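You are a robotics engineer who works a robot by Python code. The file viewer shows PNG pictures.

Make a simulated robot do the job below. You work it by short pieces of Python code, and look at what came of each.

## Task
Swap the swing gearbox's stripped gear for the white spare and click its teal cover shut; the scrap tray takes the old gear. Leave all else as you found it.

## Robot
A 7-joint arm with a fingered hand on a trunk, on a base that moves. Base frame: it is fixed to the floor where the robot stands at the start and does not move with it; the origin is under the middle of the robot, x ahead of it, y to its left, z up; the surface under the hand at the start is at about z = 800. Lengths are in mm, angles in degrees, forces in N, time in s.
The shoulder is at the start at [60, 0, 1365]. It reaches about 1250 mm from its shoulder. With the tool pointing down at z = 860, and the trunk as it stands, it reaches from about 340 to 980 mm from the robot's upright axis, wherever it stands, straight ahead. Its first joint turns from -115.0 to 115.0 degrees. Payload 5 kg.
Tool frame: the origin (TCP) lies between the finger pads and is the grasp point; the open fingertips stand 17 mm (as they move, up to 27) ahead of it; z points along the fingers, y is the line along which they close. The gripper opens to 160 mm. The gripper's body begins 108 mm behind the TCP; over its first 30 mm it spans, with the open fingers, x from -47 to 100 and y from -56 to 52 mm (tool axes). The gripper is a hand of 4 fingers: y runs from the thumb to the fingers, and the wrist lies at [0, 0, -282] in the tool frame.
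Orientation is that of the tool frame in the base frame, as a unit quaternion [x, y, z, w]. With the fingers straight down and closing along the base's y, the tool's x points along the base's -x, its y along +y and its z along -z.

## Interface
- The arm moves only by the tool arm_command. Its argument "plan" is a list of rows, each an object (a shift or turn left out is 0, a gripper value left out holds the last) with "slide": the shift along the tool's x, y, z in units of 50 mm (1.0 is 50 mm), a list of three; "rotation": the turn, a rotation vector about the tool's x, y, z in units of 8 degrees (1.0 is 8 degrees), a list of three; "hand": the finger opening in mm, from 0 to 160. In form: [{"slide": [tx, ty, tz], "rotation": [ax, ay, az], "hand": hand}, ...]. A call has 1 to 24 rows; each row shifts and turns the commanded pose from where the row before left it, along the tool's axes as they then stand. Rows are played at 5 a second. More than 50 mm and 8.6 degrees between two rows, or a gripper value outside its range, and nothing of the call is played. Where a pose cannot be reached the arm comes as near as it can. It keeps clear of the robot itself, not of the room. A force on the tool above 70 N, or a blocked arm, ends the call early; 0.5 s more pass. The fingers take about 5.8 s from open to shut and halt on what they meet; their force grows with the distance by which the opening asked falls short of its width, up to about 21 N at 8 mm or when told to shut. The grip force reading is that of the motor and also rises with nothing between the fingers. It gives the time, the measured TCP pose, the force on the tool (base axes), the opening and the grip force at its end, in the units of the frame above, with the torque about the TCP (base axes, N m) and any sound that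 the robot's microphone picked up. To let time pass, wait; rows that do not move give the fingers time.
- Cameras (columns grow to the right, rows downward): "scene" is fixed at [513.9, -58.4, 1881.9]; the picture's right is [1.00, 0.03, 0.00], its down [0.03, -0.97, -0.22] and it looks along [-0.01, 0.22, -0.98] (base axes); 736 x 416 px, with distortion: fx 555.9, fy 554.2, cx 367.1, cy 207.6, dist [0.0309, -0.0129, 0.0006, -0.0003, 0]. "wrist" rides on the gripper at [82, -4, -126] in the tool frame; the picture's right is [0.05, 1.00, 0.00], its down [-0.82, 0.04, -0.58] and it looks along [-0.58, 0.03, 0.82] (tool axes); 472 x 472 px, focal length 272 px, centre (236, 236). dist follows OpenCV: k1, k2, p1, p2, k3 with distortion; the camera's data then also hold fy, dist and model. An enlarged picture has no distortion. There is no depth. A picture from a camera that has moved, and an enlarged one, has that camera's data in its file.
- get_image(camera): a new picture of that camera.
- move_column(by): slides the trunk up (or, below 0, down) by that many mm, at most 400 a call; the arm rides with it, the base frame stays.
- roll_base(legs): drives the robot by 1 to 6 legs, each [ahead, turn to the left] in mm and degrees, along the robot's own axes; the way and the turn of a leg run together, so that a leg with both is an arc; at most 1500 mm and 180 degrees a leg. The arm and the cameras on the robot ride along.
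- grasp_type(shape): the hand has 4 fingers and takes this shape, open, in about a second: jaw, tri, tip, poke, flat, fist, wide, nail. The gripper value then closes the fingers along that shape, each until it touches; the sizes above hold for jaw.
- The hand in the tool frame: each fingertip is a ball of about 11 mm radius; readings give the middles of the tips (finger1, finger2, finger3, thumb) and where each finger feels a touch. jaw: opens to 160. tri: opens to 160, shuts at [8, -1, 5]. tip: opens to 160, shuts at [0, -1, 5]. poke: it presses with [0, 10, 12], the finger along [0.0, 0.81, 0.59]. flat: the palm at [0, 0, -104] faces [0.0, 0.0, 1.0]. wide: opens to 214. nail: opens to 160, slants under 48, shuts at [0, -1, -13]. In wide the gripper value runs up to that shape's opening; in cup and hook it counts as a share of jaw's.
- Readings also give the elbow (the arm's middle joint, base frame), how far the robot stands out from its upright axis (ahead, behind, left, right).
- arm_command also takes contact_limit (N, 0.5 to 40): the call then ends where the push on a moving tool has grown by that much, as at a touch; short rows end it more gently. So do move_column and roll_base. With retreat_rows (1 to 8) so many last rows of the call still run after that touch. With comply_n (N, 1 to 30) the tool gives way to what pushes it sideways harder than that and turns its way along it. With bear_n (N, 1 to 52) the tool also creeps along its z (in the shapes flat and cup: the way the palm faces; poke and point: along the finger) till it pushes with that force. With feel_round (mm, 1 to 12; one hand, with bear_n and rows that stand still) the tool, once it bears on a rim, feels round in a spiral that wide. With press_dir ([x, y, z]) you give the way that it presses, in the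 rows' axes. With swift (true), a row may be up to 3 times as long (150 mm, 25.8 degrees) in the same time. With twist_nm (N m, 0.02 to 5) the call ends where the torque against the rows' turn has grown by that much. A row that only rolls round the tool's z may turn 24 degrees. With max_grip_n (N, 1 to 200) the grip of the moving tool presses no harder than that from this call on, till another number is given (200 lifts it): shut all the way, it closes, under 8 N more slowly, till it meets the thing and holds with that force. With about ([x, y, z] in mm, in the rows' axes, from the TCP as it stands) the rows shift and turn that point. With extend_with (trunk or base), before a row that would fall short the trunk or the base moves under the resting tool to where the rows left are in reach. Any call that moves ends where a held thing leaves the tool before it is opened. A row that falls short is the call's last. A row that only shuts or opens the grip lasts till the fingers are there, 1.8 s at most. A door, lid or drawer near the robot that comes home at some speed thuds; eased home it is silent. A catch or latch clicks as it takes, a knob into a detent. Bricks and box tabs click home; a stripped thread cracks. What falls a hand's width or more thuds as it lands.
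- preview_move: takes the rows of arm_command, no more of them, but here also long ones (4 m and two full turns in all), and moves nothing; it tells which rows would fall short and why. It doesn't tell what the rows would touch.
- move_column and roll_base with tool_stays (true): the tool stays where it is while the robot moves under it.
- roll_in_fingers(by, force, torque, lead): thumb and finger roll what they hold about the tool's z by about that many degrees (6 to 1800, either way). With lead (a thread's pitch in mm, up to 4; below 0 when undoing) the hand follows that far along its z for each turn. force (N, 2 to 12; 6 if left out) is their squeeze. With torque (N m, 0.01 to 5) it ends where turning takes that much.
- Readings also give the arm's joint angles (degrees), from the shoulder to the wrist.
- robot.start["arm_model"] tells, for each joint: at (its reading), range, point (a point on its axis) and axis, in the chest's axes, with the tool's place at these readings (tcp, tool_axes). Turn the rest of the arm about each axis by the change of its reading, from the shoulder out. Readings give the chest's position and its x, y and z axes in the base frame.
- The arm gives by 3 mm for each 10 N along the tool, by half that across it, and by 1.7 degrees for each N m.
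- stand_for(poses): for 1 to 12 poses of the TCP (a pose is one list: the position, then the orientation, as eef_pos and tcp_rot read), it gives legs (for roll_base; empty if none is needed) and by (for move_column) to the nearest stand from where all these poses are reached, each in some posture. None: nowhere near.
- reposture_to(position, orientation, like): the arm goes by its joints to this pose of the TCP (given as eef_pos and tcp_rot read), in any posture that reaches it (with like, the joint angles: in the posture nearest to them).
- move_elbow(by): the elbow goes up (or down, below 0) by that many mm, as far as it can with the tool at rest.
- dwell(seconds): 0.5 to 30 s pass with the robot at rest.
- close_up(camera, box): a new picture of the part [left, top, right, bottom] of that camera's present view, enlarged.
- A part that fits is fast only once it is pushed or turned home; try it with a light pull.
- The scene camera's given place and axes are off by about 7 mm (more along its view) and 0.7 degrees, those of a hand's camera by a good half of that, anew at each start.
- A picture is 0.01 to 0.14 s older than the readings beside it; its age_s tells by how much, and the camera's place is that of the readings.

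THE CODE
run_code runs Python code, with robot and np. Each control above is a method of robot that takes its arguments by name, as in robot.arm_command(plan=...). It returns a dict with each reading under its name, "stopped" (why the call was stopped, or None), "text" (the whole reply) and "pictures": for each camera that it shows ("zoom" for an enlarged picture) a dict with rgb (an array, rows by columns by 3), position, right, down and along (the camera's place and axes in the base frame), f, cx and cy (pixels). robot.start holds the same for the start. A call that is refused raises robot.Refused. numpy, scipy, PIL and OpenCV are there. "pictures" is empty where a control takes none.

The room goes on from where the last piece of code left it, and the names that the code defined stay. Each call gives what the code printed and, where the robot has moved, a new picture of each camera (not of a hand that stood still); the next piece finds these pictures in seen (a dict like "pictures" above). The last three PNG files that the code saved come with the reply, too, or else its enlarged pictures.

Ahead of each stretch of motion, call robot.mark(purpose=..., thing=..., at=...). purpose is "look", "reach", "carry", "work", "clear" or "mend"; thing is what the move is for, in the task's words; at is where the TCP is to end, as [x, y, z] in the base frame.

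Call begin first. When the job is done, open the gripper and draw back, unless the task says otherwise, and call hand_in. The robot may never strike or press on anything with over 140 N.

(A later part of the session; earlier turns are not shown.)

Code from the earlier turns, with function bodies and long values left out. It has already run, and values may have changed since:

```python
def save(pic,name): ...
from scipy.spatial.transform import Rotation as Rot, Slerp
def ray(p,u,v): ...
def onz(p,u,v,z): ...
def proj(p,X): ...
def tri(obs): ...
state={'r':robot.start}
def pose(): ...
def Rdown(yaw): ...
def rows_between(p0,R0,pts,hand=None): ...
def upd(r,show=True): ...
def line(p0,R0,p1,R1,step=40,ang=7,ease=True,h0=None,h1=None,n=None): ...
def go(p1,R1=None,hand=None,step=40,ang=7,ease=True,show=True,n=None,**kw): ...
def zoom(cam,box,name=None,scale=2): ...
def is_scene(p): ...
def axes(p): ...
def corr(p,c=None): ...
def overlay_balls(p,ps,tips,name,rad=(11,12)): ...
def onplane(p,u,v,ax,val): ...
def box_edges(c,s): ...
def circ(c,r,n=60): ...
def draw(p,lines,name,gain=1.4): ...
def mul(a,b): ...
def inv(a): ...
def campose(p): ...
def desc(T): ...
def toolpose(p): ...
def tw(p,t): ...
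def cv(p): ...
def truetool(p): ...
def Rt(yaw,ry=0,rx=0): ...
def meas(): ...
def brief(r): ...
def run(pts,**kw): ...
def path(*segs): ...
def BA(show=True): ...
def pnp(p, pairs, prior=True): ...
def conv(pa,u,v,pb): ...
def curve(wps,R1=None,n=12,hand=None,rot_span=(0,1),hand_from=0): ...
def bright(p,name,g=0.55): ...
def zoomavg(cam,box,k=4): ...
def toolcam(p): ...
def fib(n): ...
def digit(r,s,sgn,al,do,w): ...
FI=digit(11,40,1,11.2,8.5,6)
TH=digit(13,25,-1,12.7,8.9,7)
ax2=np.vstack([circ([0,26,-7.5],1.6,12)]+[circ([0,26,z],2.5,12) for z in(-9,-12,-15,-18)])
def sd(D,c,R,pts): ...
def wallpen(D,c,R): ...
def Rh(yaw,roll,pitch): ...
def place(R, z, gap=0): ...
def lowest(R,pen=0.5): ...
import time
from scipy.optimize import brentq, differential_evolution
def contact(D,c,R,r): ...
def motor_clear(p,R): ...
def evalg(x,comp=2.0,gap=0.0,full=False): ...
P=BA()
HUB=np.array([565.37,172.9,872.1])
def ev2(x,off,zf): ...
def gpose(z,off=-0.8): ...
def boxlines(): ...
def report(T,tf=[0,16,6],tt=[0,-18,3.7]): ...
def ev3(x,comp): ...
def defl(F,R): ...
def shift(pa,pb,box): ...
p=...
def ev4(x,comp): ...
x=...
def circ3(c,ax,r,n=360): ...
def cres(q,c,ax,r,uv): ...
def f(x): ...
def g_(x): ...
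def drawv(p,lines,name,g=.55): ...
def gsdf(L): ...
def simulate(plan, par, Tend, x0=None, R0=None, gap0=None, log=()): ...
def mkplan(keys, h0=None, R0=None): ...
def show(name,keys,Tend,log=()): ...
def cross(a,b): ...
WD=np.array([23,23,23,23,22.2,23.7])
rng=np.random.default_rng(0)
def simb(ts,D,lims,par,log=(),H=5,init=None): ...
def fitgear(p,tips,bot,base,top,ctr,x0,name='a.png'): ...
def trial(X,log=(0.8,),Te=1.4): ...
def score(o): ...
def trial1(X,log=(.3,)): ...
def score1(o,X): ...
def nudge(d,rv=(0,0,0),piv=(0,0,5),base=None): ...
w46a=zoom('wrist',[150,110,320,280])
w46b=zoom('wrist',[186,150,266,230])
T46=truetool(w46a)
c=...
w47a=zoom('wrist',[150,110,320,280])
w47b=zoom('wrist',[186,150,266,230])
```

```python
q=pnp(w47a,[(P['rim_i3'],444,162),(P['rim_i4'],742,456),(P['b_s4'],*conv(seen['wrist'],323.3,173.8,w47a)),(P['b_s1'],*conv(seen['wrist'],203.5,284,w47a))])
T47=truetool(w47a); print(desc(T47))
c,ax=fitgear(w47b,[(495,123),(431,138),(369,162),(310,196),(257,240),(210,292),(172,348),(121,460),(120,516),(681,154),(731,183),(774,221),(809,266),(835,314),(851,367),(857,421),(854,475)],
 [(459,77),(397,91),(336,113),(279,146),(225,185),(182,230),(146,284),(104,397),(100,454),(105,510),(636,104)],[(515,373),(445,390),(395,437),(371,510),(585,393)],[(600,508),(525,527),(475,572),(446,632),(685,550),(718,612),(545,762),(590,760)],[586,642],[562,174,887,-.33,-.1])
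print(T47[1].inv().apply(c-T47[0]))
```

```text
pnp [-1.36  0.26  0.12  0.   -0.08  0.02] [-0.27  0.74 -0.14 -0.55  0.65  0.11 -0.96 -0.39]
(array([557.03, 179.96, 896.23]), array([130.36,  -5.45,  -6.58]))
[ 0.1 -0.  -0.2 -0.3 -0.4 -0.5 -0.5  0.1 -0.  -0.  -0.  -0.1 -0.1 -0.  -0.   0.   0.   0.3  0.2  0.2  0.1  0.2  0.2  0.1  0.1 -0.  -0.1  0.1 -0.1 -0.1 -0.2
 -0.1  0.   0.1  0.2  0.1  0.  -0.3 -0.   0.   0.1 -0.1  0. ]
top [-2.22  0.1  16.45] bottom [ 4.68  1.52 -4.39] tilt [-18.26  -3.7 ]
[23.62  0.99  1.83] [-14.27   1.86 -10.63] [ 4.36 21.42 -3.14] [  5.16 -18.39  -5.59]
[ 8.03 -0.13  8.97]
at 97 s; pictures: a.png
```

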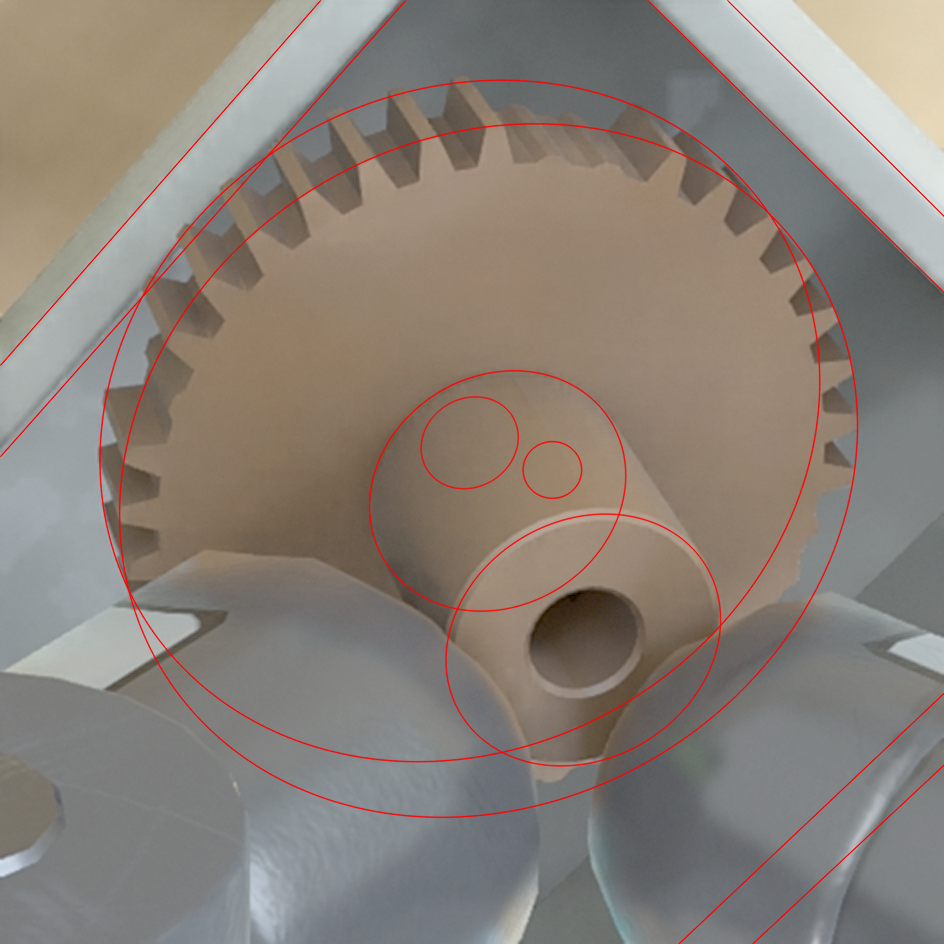

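```python
STAT=np.vstack([circ([0,0,-6.2],1.6,9)[:-1],circ([0,0,-8],2.55,9)[:-1],[[23,y,0] for y in (-15,-11,-7,-4,-1.5,0,1.5,3,5,8,12,16)]])
ax47=ax.copy(); foot=np.array([4.2,1.5,-4.25]); init47=(foot+22*ax47,ax47,T47[0]-HUB+[-.2,-.2,-.1],T47[1],24.5)
par=np.array([[mp,ma,mt,0,0,0] for mp,mt in((.7,3),(1.0,5)) for ma in(.35,.6,.9)])
def trial(X,log=(0.9,),Te=1.4):
    n=len(X);D=np.zeros((n,5,6));D[:,2]=X[:,:6];D[:,3]=X[:,6:12];D[:,4]=X[:,6:12]
    o=simb([0,.05,.4,.9,Te],np.repeat(D,len(par),0),[None,None,None,42],np.tile(par,(n,1)),log,init=init47);return [a.reshape(n,len(par),-1) for a in o]
def score(o,X):
    m1,m2,a,b=o;f=np.maximum(np.maximum(m1[...,6],m2[...,6]),a[...,6])
    return (np.maximum(0,8-b[...,0])+np.maximum(0,-5-b[...,2])+.5*np.maximum(0,8-a[...,0])+.2*np.maximum(0,f-8)+np.maximum(0,b[...,0]-15)).mean(1)+.02*(np.linalg.norm(X[:,3:6],axis=1)+np.linalg.norm(X[:,9:]-X[:,3:6],axis=1))
X0=np.array([[0]*12,[2,0,0,0,0,0,8,0,1.5,0,0,0],[1,0,.6,0,-6,0,8,0,2,0,-8,0],[2,0,0,0,0,0,8,-2,0,0,0,0]],float)
o=trial(X0,log=(.4,.9))
for j in range(4): print(X0[j]);print(np.round(np.hstack([a[j][:,:7] for a in o]),0))
mu_=np.array([1,0,.6,0,-5,0,8,0,1.5,0,-8,0.]);sg_=np.array([1.5,1.5,1,5,5,6]*2,float);LG=(.4,.65,.9)
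t0=time.time();X=mu_+sg_*rng.standard_normal((50,12));ALL=[X,score(trial(X,LG),X)]
for it in range(4):
    i=np.argsort(ALL[1])[:10];El=ALL[0][i];X=El[:7].mean(0)+(El.std(0)*.9+sg_*.15)*rng.standard_normal((40,12))
    sc=score(trial(X,LG),X);ALL=[np.vstack([ALL[0],X]),np.r_[ALL[1],sc]];print(round(time.time()-t0),np.sort(sc)[:5],np.median(sc))
i=np.argsort(ALL[1])[:6];print(ALL[0][i]);o=trial(np.array([ALL[0][i[0]],ALL[0][i].mean(0)]),LG)
for j in range(2): print(np.round(np.hstack([a[j][:,:7] for a in o]),0))
```

```text
[0. 0. 0. 0. 0. 0. 0. 0. 0. 0. 0. 0.]
[[  5.  -1.  -5. -15.  -6.  21.   3.   5.  -1.  -5. -15.  -6.  21.   3.   1.  -1.  -6.  -2. -13.  34.   0.]
 [  5.  -1.  -5. -15.  -6.  21.   3.   5.  -1.  -5. -15.  -6.  21.   3.   2.  -2.  -6.  -5. -12.  34.   0.]
 [  5.  -1.  -5. -15.  -7.  21.   3.   5.  -1.  -5. -15.  -7.  21.   3.   3.  -1.  -5. -10.  -9.  34.   0.]
 [  4.   1.  -4. -19.  -5.  25.   2.   4.   1.  -4. -19.  -5.  25.   2.  -0.   0. -13.   4.  -5.  39.   0.]
 [  4.   1.  -4. -19.  -5.  25.   2.   4.   1.  -4. -19.  -5.  25.   2.  -0.   0. -12.   4.  -5.  39.   0.]
 [  4.   1.  -4. -19.  -5.  25.   2.   4.   1.  -4. -19.  -5.  25.   2.  -0.   0. -10.   8.  -4.  39.   0.]]
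[2.  0.  0.  0.  0.  0.  8.  0.  1.5 0.  0.  0. ]
[[  5.  -0.  -5. -15.  -4.  22.   5.   6.   1.  -2.  -9.  -6.  22.  15.   5.  -2.  -3. -11.  -9.  35.   6.]
 [  5.   0.  -5. -15.  -5.  23.   5.   6.   1.  -2.  -9.  -6.  22.  14.   5.  -2.  -4. -12.  -9.  36.   6.]
 [  5.   0.  -5. -15.  -5.  23.   5.   6.   2.  -2.  -8.  -6.  23.  14.   5.  -1.  -3. -12. -10.  36.   5.]
 [  5.   1.  -5. -14.  -5.  26.   3.   5.   2.  -2.  -8.  -7.  25.  13.   4.  -1.  -4. -11.  -7.  39.   4.]
 [  4.   1.  -5. -14.  -5.  26.   3.   5.   2.  -2.  -8.  -6.  25.  13.   4.  -1.  -4. -11.  -7.  39.   4.]
 [  4.   1.  -5. -14.  -5.  26.   3.   5.   2.  -2.  -8.  -6.  25.  13.   4.  -1.  -4. -11.  -7.  39.   4.]]
[ 1.   0.   0.6  0.  -6.   0.   8.   0.   2.   0.  -8.   0. ]
[[  5.  -1.  -5. -15.  -5.  21.   4.   6.   1.  -2.  -8.  -8.  21.  16.   5.  -2.  -4. -13. -11.  34.   8.]
 [  5.  -0.  -5. -15.  -5.  21.   4.   6.   2.  -2.  -8.  -8.  21.  16.   5.  -2.  -4. -13. -10.  34.   8.]
 [  5.  -0.  -5. -15.  -6.  21.   5.   6.   2.  -2.  -8.  -8.  21.  16.   5.  -1.  -4. -13. -11.  34.   8.]
 [  5.   1.  -5. -15.  -4.  24.   3.   6.   2.  -2.  -9.  -5.  23.  13.   5.  -2.  -4. -13.  -6.  37.   6.]
 [  5.   1.  -5. -15.  -4.  24.   3.   5.   2.  -2.  -7.  -6.  24.  15.  11.  -1.  -2. -18.  -7.  37.   0.]
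 [  5.   1.  -5. -15.  -4.  24.   3.   5.   2.  -2.  -7.  -6.  24.  15.   4.  -2.  -4. -12.  -6.  37.   7.]]
[ 2.  0.  0.  0.  0.  0.  8. -2.  0.  0.  0.  0.]
[[  5.  -0.  -5. -15.  -4.  22.   5.   6.   1.  -3. -11. -11.  22.  17.   5.  -2.  -4. -13. -14.  36.   7.]
 [  5.   0.  -5. -15.  -5.  23.   5.   6.   1.  -3. -11. -10.  23.  17.   5.  -2.  -4. -13. -13.  36.   7.]
 [  5.   0.  -5. -15.  -5.  23.   5.   6.   1.  -3. -11. -10.  23.  17.   5.  -2.  -4. -13. -12.  36.   7.]
 [  5.   1.  -5. -14.  -5.  26.   3.   5.   2.  -3. -10. -10.  25.  15.   4.  -2.  -4. -12. -11.  39.   5.]
 [  4.   1.  -5. -14.  -5.  26.   3.   5.   1.  -3.  -9.  -9.  25.  16.   4.  -2.  -4. -13. -11.  39.   5.]
 [  4.   1.  -5. -14.  -5.  26.   3.   5.   1.  -3.  -9.  -9.  26.  16.   4.  -2.  -4. -13. -11.  39.   5.]]
25 [0.14 1.23 1.72 1.74 1.89] 3.724855388218404
36 [0.49 0.74 0.88 0.93 1.02] 2.775950324171666
48 [0.24 0.27 0.43 0.59 0.6 ] 2.4015997146050565
59 [0.24 0.5  0.59 0.77 0.81] 2.7661161118403674
[[ 2.31  1.59 -0.76  1.82  0.47  1.25  5.64  2.77  1.84 -1.41 -2.89  2.37]
 [ 2.53  1.74 -0.02 -0.03 -0.56  1.3   7.37  0.75  0.99 -2.28 -0.81  7.03]
 [ 2.81  2.1  -0.5   4.16 -2.41  0.17  6.89  1.86  2.83  0.16  1.48 -4.39]
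 [ 1.47  1.37  0.19  2.58 -2.76  3.26  7.12  1.08  2.41 -5.84 -1.62  2.7 ]
 [ 2.67  2.19 -0.17  3.24  2.76  0.34  8.53  0.93  2.66  1.82 -1.56 -6.05]
 [ 2.38  2.09  0.    8.8   3.64  2.51  6.93 -0.56  1.32 -0.05  2.8   8.56]]
[[  5.  -0.  -5. -14.   0.  23.   6.   8.   0.  -4. -14.   0.  21.   5.  11.   0.  -3. -14.   0.  21.   3.  12.  -1.  -3. -14.  -0.  34.   0.]
 [  5.   0.  -5. -14.  -0.  23.   6.   7.   0.  -4. -14.   0.  22.   5.  10.   1.  -3. -14.   0.  21.   4.  11.  -1.  -3. -14.   0.  34.   0.]
 [  5.   0.  -5. -14.  -0.  23.   6.   7.   1.  -4. -14.   0.  23.   5.  10.   1.  -3. -14.   0.  21.   4.  10.   1.  -3. -15.  -2.  34.   0.]
 [  5.   1.  -5. -14.  -1.  25.   5.   7.   1.  -4. -14.   0.  25.   3.   9.   2.  -3. -14.   0.  24.   2.   9.   1.  -3. -14.   0.  37.   0.]
 [  4.   1.  -5. -14.  -1.  25.   5.   7.   1.  -4. -14.   0.  25.   3.   9.   2.  -3. -14.   0.  24.   2.   9.   1.  -3. -14.  -0.  37.   0.]
 [  4.   1.  -5. -14.  -1.  25.   5.   7.   1.  -4. -14.   0.  25.   3.   9.   2.  -3. -14.   0.  24.   2.   9.   2.  -3. -14.  -0.  37.   0.]]
[[  6.  -0.  -4. -14.   1.  22.   6.   9.  -0.  -4. -14.   0.  21.   5.  12.  -1.  -3. -14.   0.  21.   4.  13.  -3.  -3. -14.  -0.  34.   0.]
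 [  6.   0.  -4. -14.   0.  22.   6.   9.  -0.  -4. -14.  -0.  21.   5.  12.  -1.  -3. -14.   0.  21.   4.  13.  -2.  -3. -14.  -0.  34.   0.]
 [  5.   0.  -5. -14.   0.  22.   6.   8.  -0.  -4. -14.   0.  22.   5.  11.  -1.  -3. -14.  -0.  21.   4.  11.  -2.  -3. -15.  -2.  34.   0.]
 [  5.   1.  -5. -14.   0.  25.   4.   8.   1.  -4. -14.  -0.  24.   3.  11.   1.  -3. -14.   0.  24.   2.  11.  -0.  -3. -15.  -3.  38.   0.]
 [  5.   1.  -5. -14.   0.  25.   4.   8.   1.  -4. -14.  -0.  24.   3.  10.   1.  -3. -14.   0.  24.   2.  10.  -0.  -3. -14.  -0.  38.   0.]
 [  5.   1.  -5. -14.   0.  25.   4.   8.   1.  -4. -14.  -0.  24.   3.  10.   1.  -3. -14.   0.  25.   2.  11.   0.  -3. -14.  -0.  38.   0.]]
at 97 s; pictures: none, as the robot has not moved
```

```python
r=run(path(dict(d=[1.0,1.7,0.1],n=1),dict(d=[1.4,0.1,0],n=2)))
w48a=zoom('wrist',[150,110,320,280]); bright(w48a,'a.png',0.7)
w48b=zoom('wrist',[186,150,266,230]); bright(w48b,'b.png',0.5)
```

```text
t: 97.8 | eef_pos: [558.4, 182.9, 896.8] | tcp_rot: [0.907, -0.414, 0.068, 0.032] | force: [-0.4, 0.6, 3.2] | moment: [-0.02, 0.04, 0.03] | gripper_width: 5.4 | finger_force: 5.1 | fingertips: [[30.6, 111.7, -4.7], [0.1, 11.8, 6.1], [-29.9, 112.0, -4.9], [-0.4, -14.0, 2.7]] | touch: [-, [2.5, 4.3, 9.9], -, [4.9, -4.6, 7.2]]
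   stopped: None cmd [559.97 180.88 895.52] [130.41  -5.62  -6.64] meas [558.3  182.64 896.69] [130.57  -5.54  -6.66]
at 98 s; pictures: scene, wrist, a.png, b.png
```

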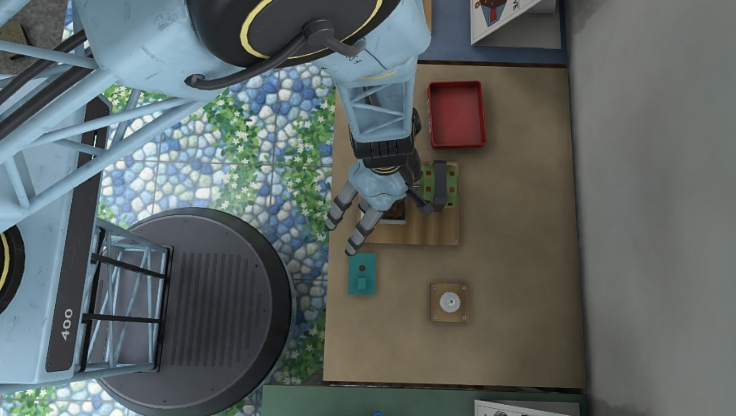

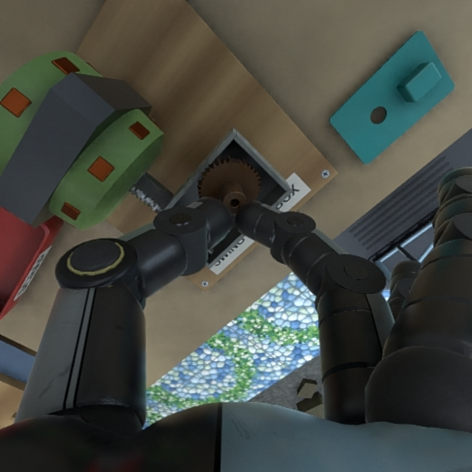

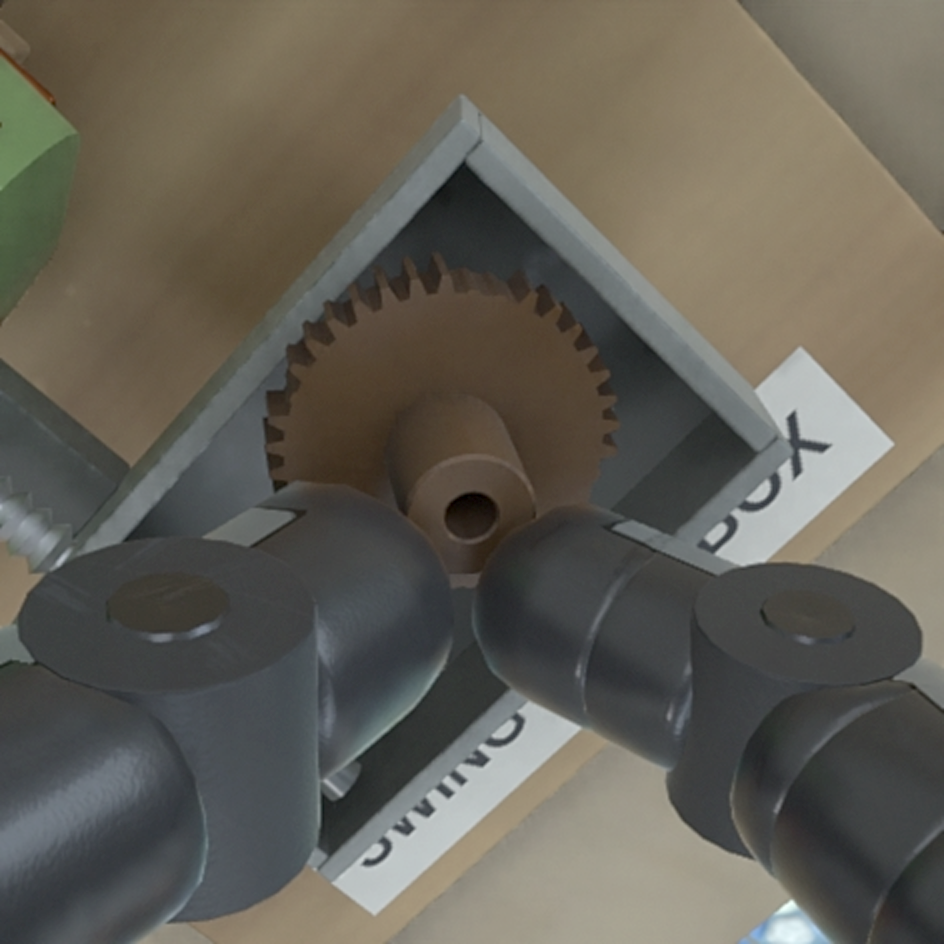

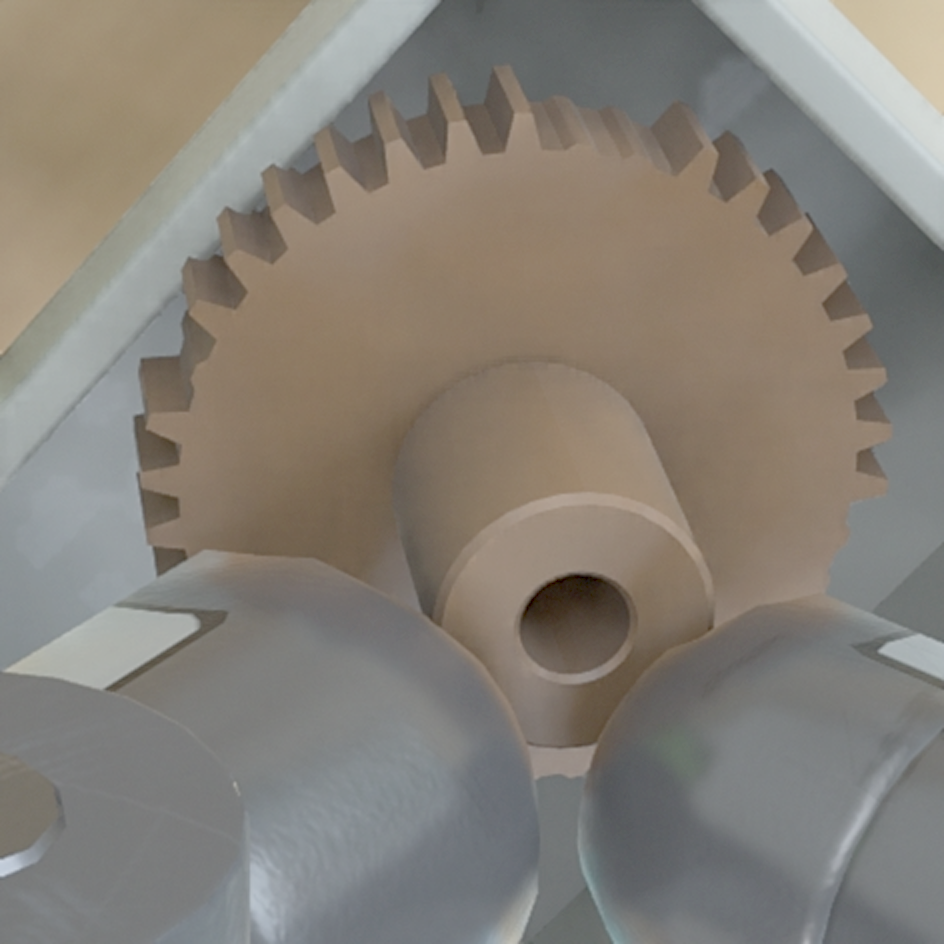

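```python
q=pnp(w48a,[(P['rim_i3'],464,161),(P['rim_i4'],757,453),(P['b_s4'],*conv(seen['wrist'],325.3,173.8,w48a)),(P['b_s1'],*conv(seen['wrist'],205.3,284,w48a))])
T48=truetool(w48a); print(desc(T48))
c,ax=fitgear(w48b,[(523,114),(457,122),(394,141),(336,169),(283,209),(235,257),(197,311),(147,421),(141,480),(712,148),(762,180),(808,220),(843,270),(870,322),(886,376),(891,430),(886,486)],
 [(502,66),(437,75),(376,94),(321,131),(266,171),(222,214),(184,265),(140,367),(135,424),(682,103)],[(535,361),(465,376),(415,420),(393,490),(605,382)],[(590,492),(515,511),(465,556),(435,615),(675,535),(713,600),(545,746),(585,745)],[578,628],[563,175,887,-.26,0])
print(T48[1].inv().apply(c-T48[0]))
```

```text
pnp [ 0.57 -0.42 -0.63  0.05 -0.03  0.08] [-0.36 -0.13  1.38  0.16  0.21  0.51 -1.49 -0.94]
(array([558.38, 181.46, 896.9 ]), array([130.45,  -5.53,  -6.79]))
[-0.   0.   0.   0.  -0.1 -0.2 -0.2  0.1  0.1  0.1  0.   0.1 -0.1 -0.   0.   0.  -0.   0.3  0.3  0.3 -0.2 -0.2 -0.2 -0.1  0.1  0.   0.1 -0.1  0.   0.   0.
 -0.1  0.2  0.1 -0.1  0.1 -0.4 -0.1 -0.  -0.  -0.1 -0. ]
top [-0.32  1.54 16.07] bottom [ 4.7   1.56 -5.35] tilt [-13.18  -0.05]
[24.12  1.38 -0.8 ] [-14.72   1.56  -9.9 ] [ 4.78 21.5  -5.31] [  4.79 -18.39  -5.35]
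[ 8.24 -0.5  10.1 ]
at 98 s; pictures: a.png
```

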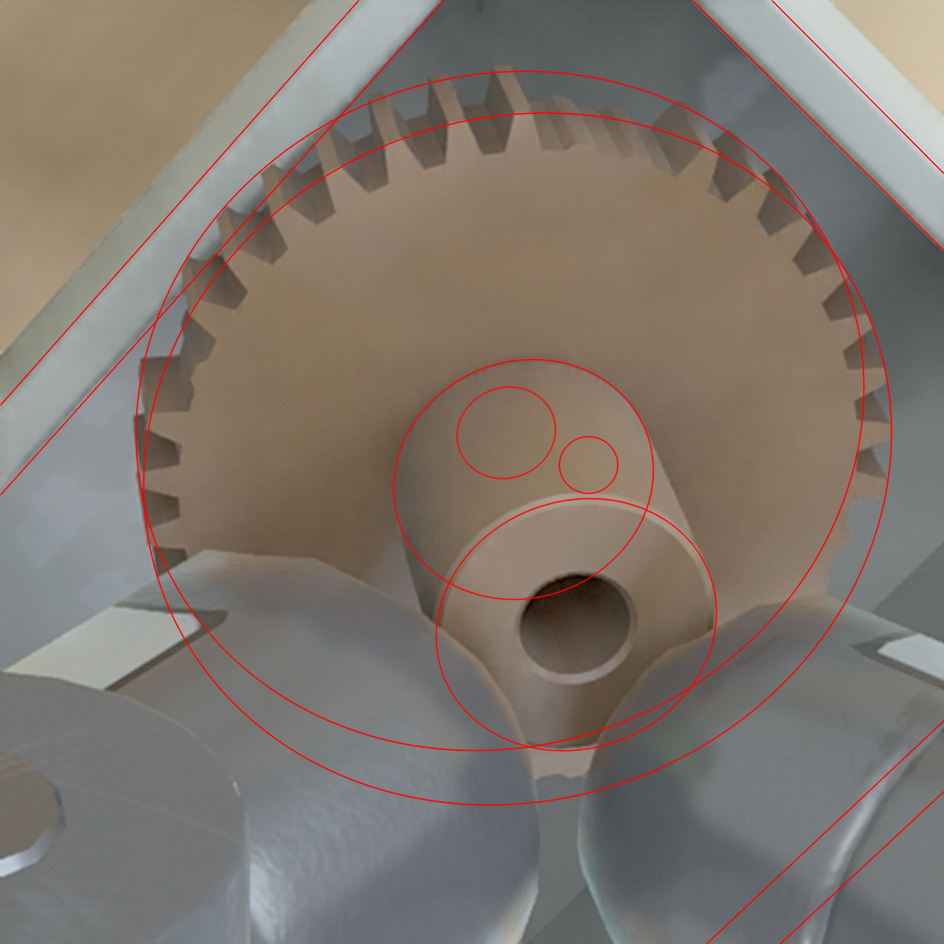

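```python
r=run(path(dict(d=[2.6,0.4,0.6],n=3)))
w49a=zoom('wrist',[150,110,320,280]); bright(w49a,'a.png',0.7)
w49b=zoom('wrist',[186,150,266,230]); bright(w49b,'b.png',0.5)
```

```text
t: 99.4 | eef_pos: [561.4, 182.4, 896.9] | tcp_rot: [0.907, -0.415, 0.068, 0.032] | force: [-0.1, 0.0, 0.3] | moment: [0.03, 0.01, -0.01] | gripper_width: 0.0 | finger_force: 14.5 | fingertips: [[29.6, 115.9, -7.9], [-0.4, 7.0, 5.9], [-30.1, 119.7, -11.2], [0.1, -11.4, 3.8]] | stopped in row 3: the held thing left the tool; the commanded pose is now the measured one
   stopped: stopped in row 3: the held thing left the tool; the commanded pose is now the measured one cmd [560.78 182.04 896.09] [130.53  -5.48  -6.64] meas [560.78 182.04 896.09] [130.53  -5.48  -6.64]
at 99 s; pictures: scene, wrist, a.png, b.png
```

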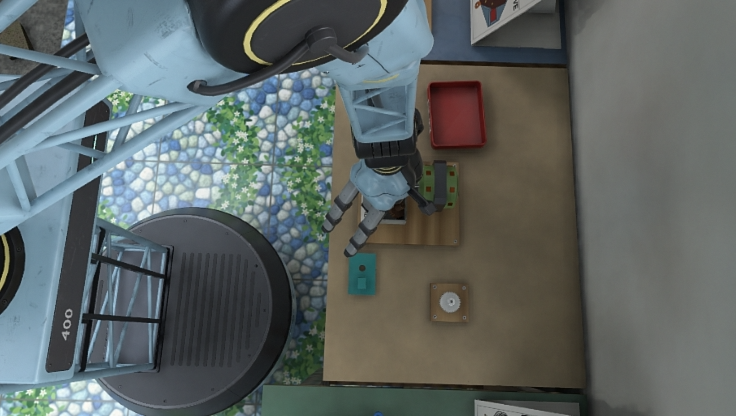

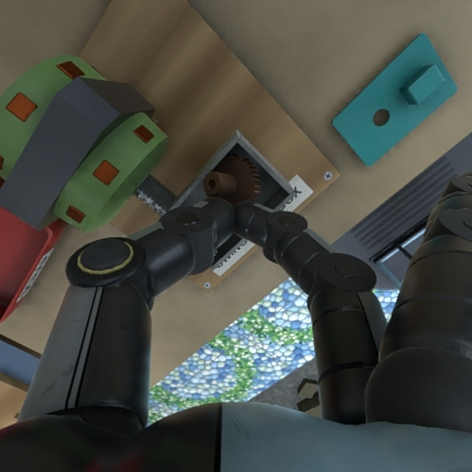

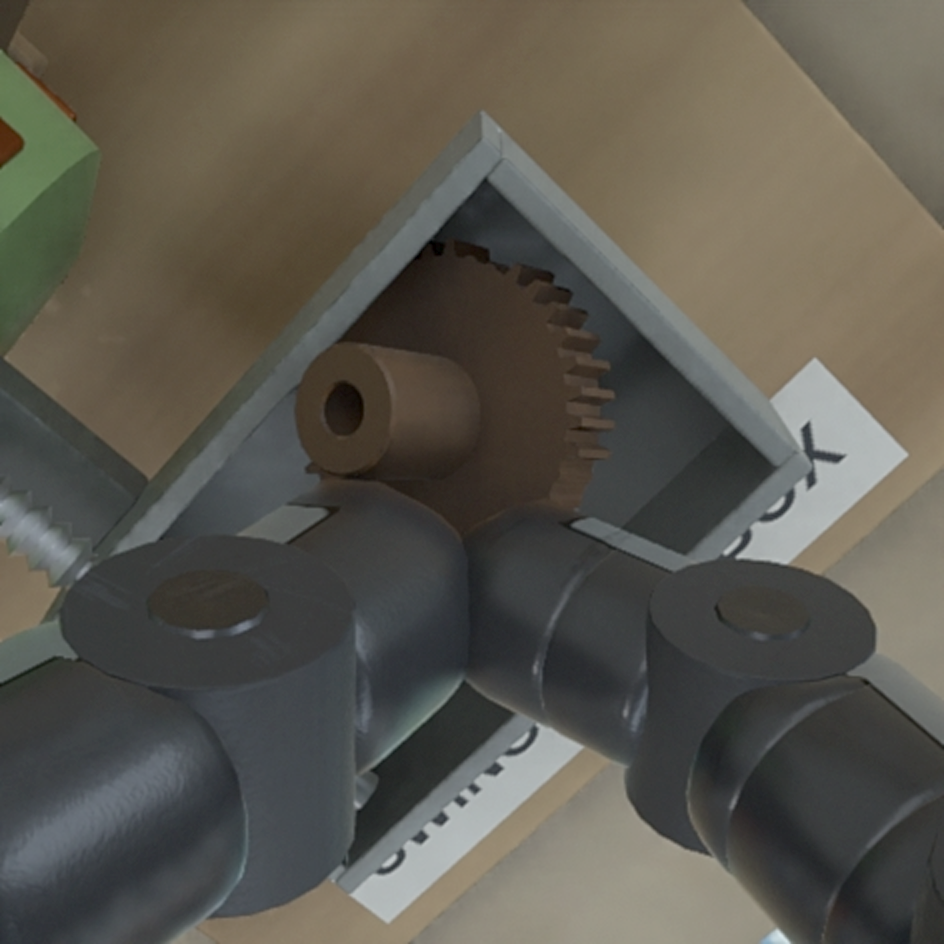

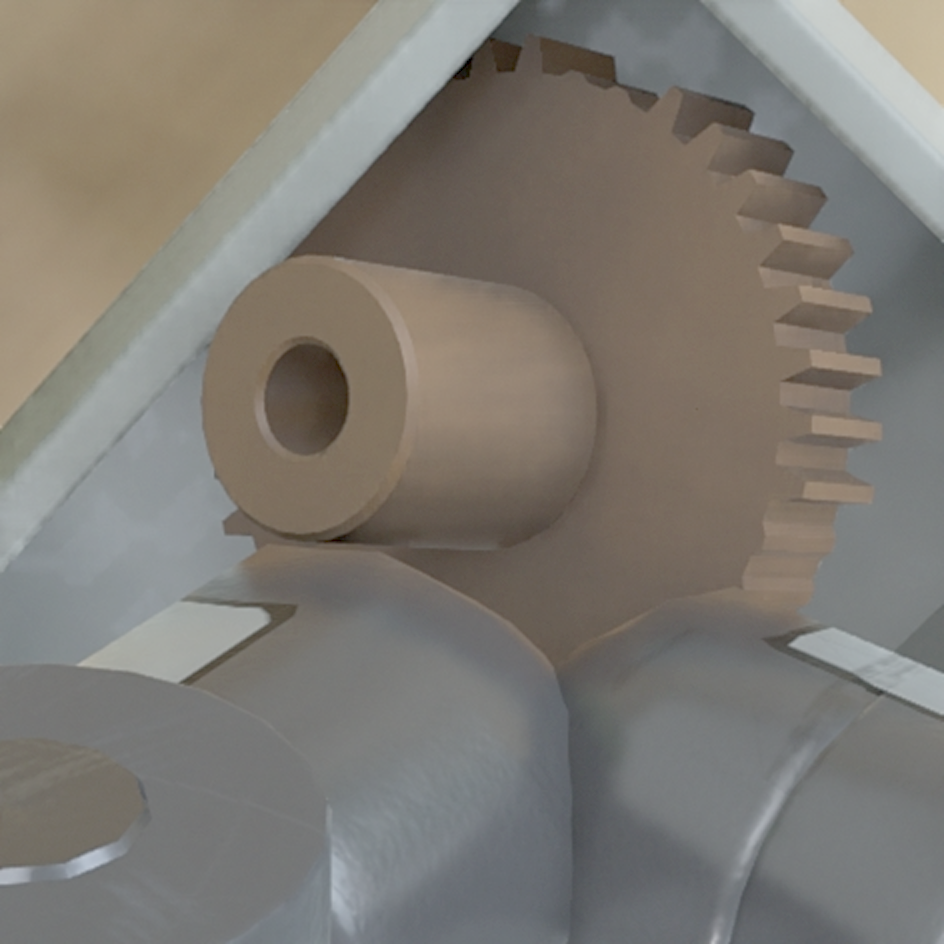

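```python
q=pnp(w49a,[(P['rim_i3'],485,178),(P['rim_i4'],779,469),(P['b_s4'],*conv(seen['wrist'],327.7,175.8,w49a)),(P['b_s1'],*conv(seen['wrist'],207.5,285.5,w49a))])
T49=truetool(w49a); print(desc(T49))
c,ax=fitgear(w49b,[(533,35),(487,40),(677,87),(714,125),(748,172),(778,227),(799,289),(810,353),(812,421),(805,487),(224,525)],
 [(609,54),(750,109),(791,147),(824,192),(851,245),(870,304),(880,366),(881,431),(873,493)],[(540,300),(580,345),(597,410),(585,480),(540,530)],[(310,256),(240,290),(205,360),(205,440),(245,512),(310,542),(380,505),(416,410),(395,315)],[302,396],[583,179,879,.9,.35])
G_top=c-HUB;G_ax=ax.copy()
```

```text
pnp [-0.68 -0.12 -0.82  0.03 -0.04  0.09] [ 0.11  0.04 -0.71 -0.01  1.84  0.3  -1.73 -0.48]
(array([561.1 , 181.83, 895.93]), array([130.46,  -5.42,  -6.72]))
[-0.  -0.1 -0.  -0.2 -0.2 -0.2 -0.2 -0.1 -0.1 -0.1  0.1 -0.   0.1  0.2  0.3  0.3  0.4  0.4  0.4  0.4 -0.1 -0.3 -0.3 -0.1 -0.3  0.   0.   0.  -0.1 -0.2  0.1
  0.2  0.1 -0.1 -0.1  0.2]
top [18.66  4.46  7.83] bottom [ 4.93  0.21 -8.83] tilt [38.59 11.14]
[ 20.52  -3.03 -20.84] [-10.66   3.28   3.23] [  2.55  19.78 -11.86] [  7.45 -19.36  -5.91]
at 99 s; pictures: a.png
```

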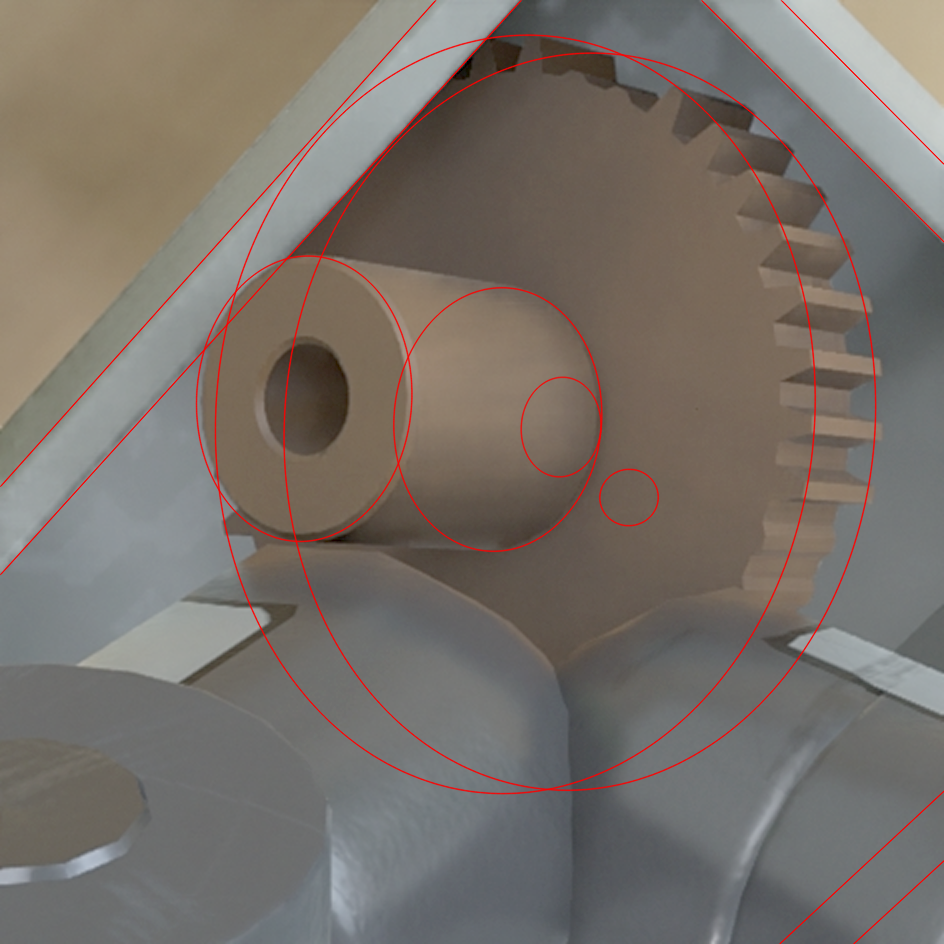

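```python
def gframe(top,ax): 
    R=Rot.align_vectors([ax],[[0,0,1]])[0]; return top-22*np.array(ax),R
def gearpts(top,ax):
    f,R=gframe(top,ax); L=np.vstack([circ([0,0,6],r_,int(r_*3)) for r_ in(9,11.5,14,16.5,19.4)]+[circ([0,0,0],19.4,58)]); return R.apply(L)+f
gy=np.arange(-25,55,1.);gx=np.arange(-26,26,1.)
WALL=np.vstack([np.c_[0*gy+x,gy,0*gy] for x in(22.7,26,-23.3,-26)]+[np.c_[gx,0*gx+y,0*gx] for y in(-22.3,-25,52,55)]+[np.c_[gx,0*gx+47,0*gx-7],ax2])
def mclear(p,R):
    th=[[x,y,z,17] for (y,z) in ((-33,-19),(-45,-35),(-58,-51),(-52,-80)) for x in(-4,4)]
    fi=[[0,37,-14,16],[0,53,-50,18]]+[[x,y,z,15] for x in(-30,30) for y,z in((124,-14),(110,-3),(95,5),(85,-35),(65,-60))]+[[82,-4,-126,25],[95,0,-112,12]]
    A=np.array(th+fi,float);W=R.apply(A[:,:3])+p+HUB
    rad=np.hypot(W[:,1]-220,W[:,2]-861); xs=np.linspace(613,690,30); rs=np.interp(xs,[613,615,620,625,640,641,664,665,690],[0,20,36,40,43,52,52,43,38])
    return min((np.hypot(W[:,0:1]-xs,np.maximum(rad[:,None]-rs,0)).min(1)-A[:,3]).min(),(W[:,2]-A[:,3]-812).min())
def evg(x,top,ax,DP,comp=2.5,gap=-0.5,full=False):
    R=Rh(*x[:3]);f,RGe=gframe(top,ax);M=R.as_matrix();yv=M[:,1];u=np.cross(yv,ax);u/=np.linalg.norm(u);u*=np.sign(u[2])
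    p=top-x[3]*ax+x[4]*u-4.8*M[:,2];ns=[];ps=[];cl=[];cs=[];yy=np.arange(30,4,-.1);ys=[]
    for D,sg,zz,r_ in((FI,1,6,11),(TH,-1,3.5,13)):
        C=p+zz*M[:,2]+sg*yy[:,None]*yv;L=RGe.inv().apply(C-f);rr_=np.hypot(L[:,0],L[:,1]);q_=np.c_[L[:,:2]*(np.minimum(rr_,7)/rr_)[:,None],np.clip(L[:,2],6,22)];d=np.linalg.norm(L-q_,axis=1)-r_
        if d.min()>-comp: return (199,) if full else 199
        i0=np.argmax(d<gap);i1=np.argmax(d<-comp);n=RGe.apply(q_[i1]-L[i1]);n/=np.linalg.norm(n);ns.append(n);ps.append(RGe.apply(q_[i1])+f);ys.append((yy[i0],yy[i1]))
        m=[]
        for c_ in(C[i0],C[i1]):
            near=WALL[np.linalg.norm(WALL-c_,axis=1)<30];m.append(sd(D,c_,R,near)[0]);near=DP[np.linalg.norm(DP-c_,axis=1)<21]
            m.append(sd(D,c_,R,near)[0]+.7 if len(near) else 5)
        cl.append(m);cs.append(C[i0])
    L=ps[1]-ps[0];L/=np.linalg.norm(L);a=[np.degrees(np.arccos(np.clip(ns[0]@L,-1,1))),np.degrees(np.arccos(np.clip(-ns[1]@L,-1,1)))];mc=mclear(p,R)
    if full: return np.round(a,1),np.round(cl,1).ravel(),np.round(ys,1).ravel(),round(mc,1),np.round(cs,1).ravel(),p
    return max(a)+15*max(0,-np.min(cl))+3*max(0,2-mc)+2*max(0,2-x[3])
DP=gearpts(G_top,G_ax);t0=time.time();SOL={}
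for nm,b in (('thumb+y',(130,230)),('finger+y',(-50,50))):
    s=differential_evolution(evg,[b,(-35,35),(-60,60),(-2,7),(-2,8)],args=(G_top,G_ax,DP),popsize=10,maxiter=45,seed=1,polish=False);SOL[nm]=s.x
    print(nm,s.x,round(s.fun,1),*evg(s.x,G_top,G_ax,DP,full=True),round(time.time()-t0))
```

```text
thumb+y [193.98  -8.   -41.34   1.44   3.2 ] 12.4 [11.3 11.3] [0.  1.2 0.  1.1 0.2 0.5 0.  0. ] [17.1 15.1 19.1 17.1] 6.8 [ 18.7 -12.9  10.3  11.6  22.6   7.1] [18.29  5.13 12.39] 3
finger+y [ 5.15  6.51 25.91 -0.01  3.21] 15.4 [11.4 11.3] [0.  1.7 0.  1.3 0.  1.8 0.  1. ] [17.2 15.1 19.1 17. ] 3.8 [ 14.1  21.3   6.9  18.4 -14.2  13.2] [18.23  5.15 14.17] 6
at 99 s; pictures: none, as the robot has not moved
```

```python
p0,R0=state['cmd']
for nm,b in (('A',[(150,175),(-35,35),(-45,20)]),('B',[(175,215),(-35,35),(-25,20)]),('C',[(175,215),(-35,35),(-50,-25)]),('D',[(-20,40),(-35,35),(-10,15)]),('E',[(-20,40),(-35,35),(15,50)])):
    s=differential_evolution(evg,b+[(-2,7),(-2,8)],args=(G_top,G_ax,DP),popsize=12,maxiter=70,seed=2,polish=False);SOL[nm]=s.x
    o=evg(s.x,G_top,G_ax,DP,full=True);print(nm,s.x,round(s.fun,1),*o)
    R=Rh(*s.x[:3]);print('   ',robot.preview_move(plan=rows_between(p0,R0,[(p0+[0,0,25],R0),(HUB+o[-1]+[0,0,30],R),(HUB+o[-1],R),(HUB+o[-1]+[0,0,80],R),([695,385,950],R),([695,385,850],R)]))['text'].split('\nfingertips')[0])
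print(state['r']['joint angles'])
```

```text
A [174.68  -0.37  19.98  -1.08   6.29] 33.6 [27.4 27.4] [0.1 0.7 0.  1.1 0.  5.  0.  5. ] [17.3 15.1 17.1 14.8] 26.4 [ 13.2 -12.1  11.5  15.6  22.2  13.7] [12.8   5.33 17.07]
    every row is in reach
B [191.11  -8.38 -25.     1.18   3.58] 15.0 [13.3 13.3] [0.1 0.5 0.1 0.3 0.2 0.8 0.  0. ] [17.1 15.1 19.  17. ] 14.6 [ 18.  -12.8  10.7  12.1  22.8   7.6] [17.05  5.06 13.55]
    would fall short: row 2, 3, 4, 5, 6 (row 2: joint 7 at its end (1 is at the shoulder); short by 12.0 mm and 31.0 degrees; another posture of the arm reaches the last pose; with extend_with the robot looks for a place from which the rows are in reach)
C [193.7   -7.88 -41.25   1.61   3.25] 12.4 [11.6 11.6] [ 0.   1.  -0.   0.9  0.2  0.5  0.   0. ] [17.1 15.1 19.1 17.1] 6.7 [ 18.5 -12.9  10.2  11.5  22.6   7.1] [18.15  5.08 12.29]
    would fall short: row 2, 3, 4, 5, 6 (row 2: joint 7 at its end (1 is at the shoulder); short by 13.0 mm and 42.0 degrees; the last pose is in reach with the trunk moved by -50.0 mm; with extend_with the robot looks for a place from which the rows are in reach)
D [ 4.22  7.98 11.57  1.19  3.9 ] 15.9 [14.2 14.2] [ 0.   0.7  0.   0.3  0.1  0.5 -0.   0. ] [17.1 15.1 18.9 16.8] 9.1 [ 13.4  21.1   5.8  16.5 -14.1  13.3] [15.8   5.08 14.04]
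    every row is in reach
E [ 4.16  6.13 22.29  0.37  3.41] 15.3 [12. 12.] [ 0.   1.3  0.   1.4 -0.   0.8  0.   0.1] [17.1 15.1 19.  17. ] 6.8 [ 14.1  21.2   6.8  17.6 -14.2  12.9] [17.57  5.04 14.13]
    every row is in reach
[-19.2, 53.6, 5.8, 120.2, -73.8, 13.5, -125.1]
at 99 s; pictures: scene, wrist
```

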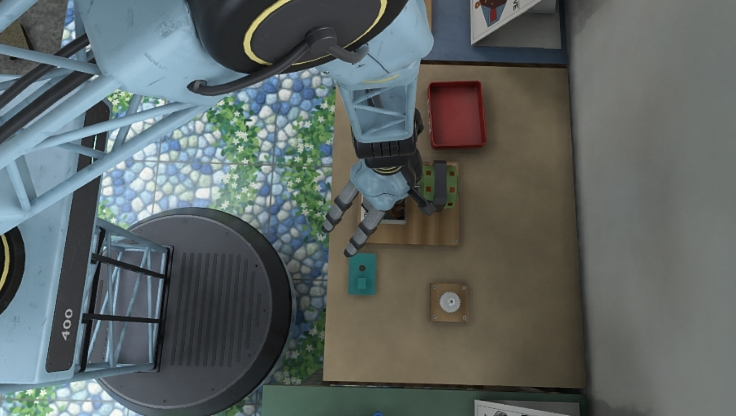

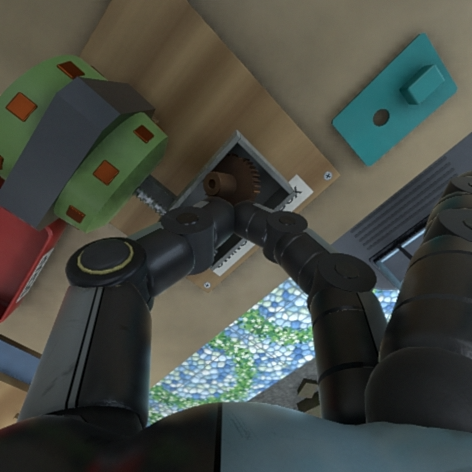

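```python
WD[:4]=23.3
par=np.array([[mp,ma,mt,0,0,0] for mp,mt in((.45,3),(.6,3),(.9,5)) for ma in(.15,.4,.8)])
def one(ts,keys,lims,init,log=(),H=5):
    D=np.repeat(np.array(keys,float)[None],len(par),0);o=simb(ts,D,lims,par,log,H=H,init=init);return o
np.set_printoptions(linewidth=220)
# calibration: attempt 3 leaving the axle
R3=Rh(141.2,-7,1.5);top=np.array([0,0,9.3]);o=one([0,.2,1.4],[[0]*6,[0]*6,[0,0,12,0,0,0]],[None,None],(top,[0,0,1],top-R3.apply([3.8,-.5,7.2]),R3,31.5),H=6);print('attempt3');print(np.round(o[-1],0))
# free settle
o=one([0,1],[[0]*6]*2,[40],(G_top,G_ax,np.array([0,0,80.]),R3,40));print('settle');print(np.round(o[-1][:3],1))
x=SOL['D'];R=Rh(*x[:3]);p=evg(x,G_top,G_ax,DP,full=True)[-1]
for dz in(0,1.5):
    o=one([0,.05,.6,1.8],[[0]*6,[0]*6,[0]*6,[-3,0,28,0,0,0]],[37,None,None],(G_top,G_ax,p+[0,0,dz],R,37),log=(.6,),H=6);print('D',dz);print(np.round(np.hstack(o),0))
R=Rh(107,0,0);f0=np.array([-6.3,-2.6,23]);p=f0-R.apply([0,-1.2+19,6])
o=one([0,.1,.3,1.3,1.5,2.0,2.6],[[0]*6,[0]*6,[0,0,-2.3,0,0,0],[-7.6,-2.3,-9.2,0,0,0],[-7.6,-2.3,-9.2,0,0,0],[-7.6,-2.3,-9.2,0,0,0],[-9,-2.3,10,0,0,0]],[38,38,38,38,None,None],(G_top,G_ax,p,R,38),log=(.8,1.5),H=6);print('seesaw');print(np.round(np.hstack([o[0][:,:7],o[1][:,:7],o[2]]),0))
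```

```text
attempt3
[[ -0.   0. -10.  15. -20.  21.   0.  12.   0.  19.]
 [  0.   0. -14.   0.  -5.  21.   0.   5.  -1.  21.]
 [  0.   0. -14.   0.  -6.  21.   0.   5.  -1.  20.]
 [  0.   0.  -1.  -1.  -1.  31.   0.   4.  -0.   7.]
 [  0.   0.  -1.  -1.  -1.  31.   0.   4.  -0.   7.]
 [  0.   0.  -1.  -1.  -1.  31.   0.   4.  -0.   7.]
 [  0.   0.  -1.  -1.  -1.  31.   0.   4.  -0.   7.]
 [  0.   0.  -1.  -1.  -1.  31.   0.   4.  -0.   7.]
 [  0.   0.  -1.  -1.  -1.  31.   0.   4.  -0.   7.]]
Traceback (most recent call last):
  File "code90", line 10, in <module>
    o=one([0,1],[[0]*6]*2,[40],(G_top,G_ax,np.array([0,0,80.]),R3,40));print('settle');print(np.round(o[-1][:3],1))
  File "code90", line 5, in one
    D=np.repeat(np.array(keys,float)[None],len(par),0);o=simb(ts,D,lims,par,log,H=H,init=init);return o
                                                         ~~~~^^^^^^^^^^^^^^^^^^^^^^^^^^^^^^^^^
  File "code74", line 32, in simb
    gap+=dt*(np.clip(15*(sq-H),-20,20) if lim is None else np.clip(50*(lim+sq/2.6-gap),-27,27));gap=np.maximum(gap,21)
    ^^^^^^^^^^^^^^^^^^^^^^^^^^^^^^^^^^^^^^^^^^^^^^^^^^^^^^^^^^^^^^^^^^^^^^^^^^^^^^^^^^^^^^^^^^^
numpy._core._exceptions._UFuncOutputCastingError: Cannot cast ufunc 'add' output from dtype('float64') to dtype('int64') with casting rule 'same_kind'
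at 99 s; pictures: none, as the robot has not moved
```

```python
par=np.array([[mp,ma,mt,0,0,0] for mp,mt in((.35,3),(.45,3),(.6,5)) for ma in(.15,.4,.8)])
o=one([0,1],[[0]*6]*2,[40],(G_top,G_ax,np.array([0,0,80.]),R3,40.));print('settle');print(np.round(o[-1][:3],1))
x=SOL['D'];R=Rh(*x[:3]);p=evg(x,G_top,G_ax,DP,full=True)[-1]
for dz in(0,1.5):
    o=one([0,.05,.6,1.8],[[0]*6,[0]*6,[0]*6,[-3,0,28,0,0,0]],[37,None,None],(G_top,G_ax,p+[0,0,dz],R,37.),log=(.6,),H=6);print('D',dz);print(np.round(np.hstack(o),0))
R=Rh(107,0,0);f0=np.array([-6.3,-2.6,23]);p=f0-R.apply([0,-1.2+19,6])
o=one([0,.1,.3,1.3,1.5,2.0,2.6],[[0]*6,[0]*6,[0,0,-2.3,0,0,0],[-7.6,-2.3,-9.2,0,0,0],[-7.6,-2.3,-9.2,0,0,0],[-7.6,-2.3,-9.2,0,0,0],[-9,-2.3,10,0,0,0]],[38,38,38,38,None,None],(G_top,G_ax,p,R,38.),log=(.8,1.5),H=6);print('seesaw');print(np.round(np.hstack([o[0][:,:7],o[1][:,:7],o[2]]),0))
```

```text
settle
[[  1.7   0.6  -8.5  50.   10.2  40.    0.    9.8 -24.1  72.8]
 [  1.6   0.6  -8.5  50.1  10.2  40.    0.    9.7 -24.1  72.8]
 [  4.1   0.3  -8.9  44.4  10.8  40.    0.   10.5 -24.6  71.6]]
D 0
[[  3.   0.  -9.  48.  10.  31.   0.  -5.  -0.   7.   1.   0.  -8.  52.   2.  21.   0. -13.   0.  35.]
 [  3.   0.  -8.  47.  10.  32.   0.  -5.   0.   7.   1.  -0.  -9.  51.  -1.  21.   0. -12.  -1.  36.]
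 [  3.   0.  -8.  47.  10.  32.   0.  -5.   0.   7.   1.  -1.  -8.  54.  -2.  21.   0. -13.  -2.  36.]
 [  3.   0.  -8.  47.  10.  32.   0.  -5.   0.   7.   0.   0.  20.  47.  10.  32.   0.  -5.   0.   7.]
 [  4.   0.  -9.  45.  11.  32.   0.  -5.   0.   7.   1.   0.  19.  45.  11.  32.   0.  -5.   0.   7.]
 [  4.   0.  -9.  45.  11.  32.   0.  -5.   0.   7.   1.   0.  19.  45.  11.  32.   0.  -5.   0.   7.]
 [  4.   0.  -9.  44.  11.  32.   0.  -5.   0.   7.   1.   0.  19.  44.  11.  32.   0.  -5.   0.   7.]
 [  4.   0.  -9.  44.  11.  32.   0.  -5.   0.   7.   1.   0.  19.  44.  11.  32.   0.  -5.   0.   7.]
 [  4.   0.  -9.  44.  11.  32.   0.  -5.   0.   7.   1.   0.  19.  44.  11.  32.   0.  -5.   0.   7.]]
D 1.5
[[  2.   0.  -8.  49.   8.  29.   2.  -5.  -1.   9.   2.   0.  -9.  51.   5.  21.   0. -13.   2.  37.]
 [  3.   0.  -8.  48.   8.  29.   2.  -5.  -1.   9.   1.   0.  -8.  52.   5.  21.   0. -13.   2.  37.]
 [  4.  -0.  -9.  46.  10.  29.   1.  -5.  -0.   8.   2.   0.  -8.  51.   1.  21.   0. -13.   0.  36.]
 [  3.  -0.  -8.  47.   9.  30.   0.  -5.  -0.   8.   2.   0.  -8.  51.   6.  21.   0. -13.   3.  37.]
 [  3.  -0.  -8.  47.  10.  30.   0.  -5.  -0.   8.   1.   0.  -8.  51.   7.  21.   0. -13.   3.  36.]
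 [  4.  -0.  -8.  45.  10.  30.   0.  -5.  -0.   8.   2.   0.  -8.  51.   4.  21.   0. -13.   2.  36.]
 [  4.  -0.  -8.  45.  10.  30.   0.  -5.  -0.   8.   1.  -0.  20.  45.  10.  30.   0.  -5.  -0.   8.]
 [  4.  -0.  -8.  45.  10.  30.   0.  -5.  -0.   8.   1.  -0.  20.  45.  10.  30.   0.  -5.  -0.   8.]
 [  4.  -0.  -8.  44.  10.  30.   0.  -5.  -0.   8.   1.  -0.  19.  44.  10.  30.   0.  -5.  -0.   8.]]
seesaw
[[  5.   1.  -9.  43.  -1.  38.   0.   5.  -1.  -9.  42.   5.  39.   4.   1.  -3.  -3.  60.  14.  21.   0.   4. -18.  32.]
 [  5.   1.  -9.  43.  -3.  38.   0.   5.   1.  -9.  42.  -3.  39.   5.   0.   1.  -2.  67.  -3.  21.   0.   6. -18.  32.]
 [  5.   1.  -9.  42.  -3.  38.   0.   5.   1.  -9.  42.  -4.  39.   5.   0.   2.  -2.  66.  -6.  21.   0.   6. -18.  32.]
 [  5.   1.  -9.  43.  -5.  38.   0.   5.  -2.  -9.  42.   2.  39.   4.   1.  -4.  -1.  68.  10.  21.   0.   6. -18.  32.]
 [  5.   1.  -9.  43.   0.  38.   0.   5.   1.  -9.  41.  -1.  39.   5.  -0.   0.  -8.  52.   6.  21.   0.   3. -15.  34.]
 [  5.   1.  -9.  43.  -5.  38.   0.   5.   1.  -9.  42.  -5.  39.   5.   1.   2.  -2.  65. -13.  21.   0.   8. -17.  33.]
 [  5.   1.  -9.  42.  -4.  38.   0.   5.  -2.  -9.  41.   2.  39.   4.   2.  -1.  -8.  52.   2.  23.   0.   6. -16.  33.]
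 [  5.   1.  -9.  42.  -4.  38.   0.   5.   1.  -9.  41.  -5.  39.   5.   0.  -0.  -9.  51.  -4.  23.   0.   6. -14.  34.]
 [  5.   1.  -9.  42.  -7.  38.   0.   5.   1.  -9.  42.  -8.  39.   5.   1.   2.  -2.  61. -19.  21.   0.  11. -16.  33.]]
at 99 s; pictures: none, as the robot has not moved
```

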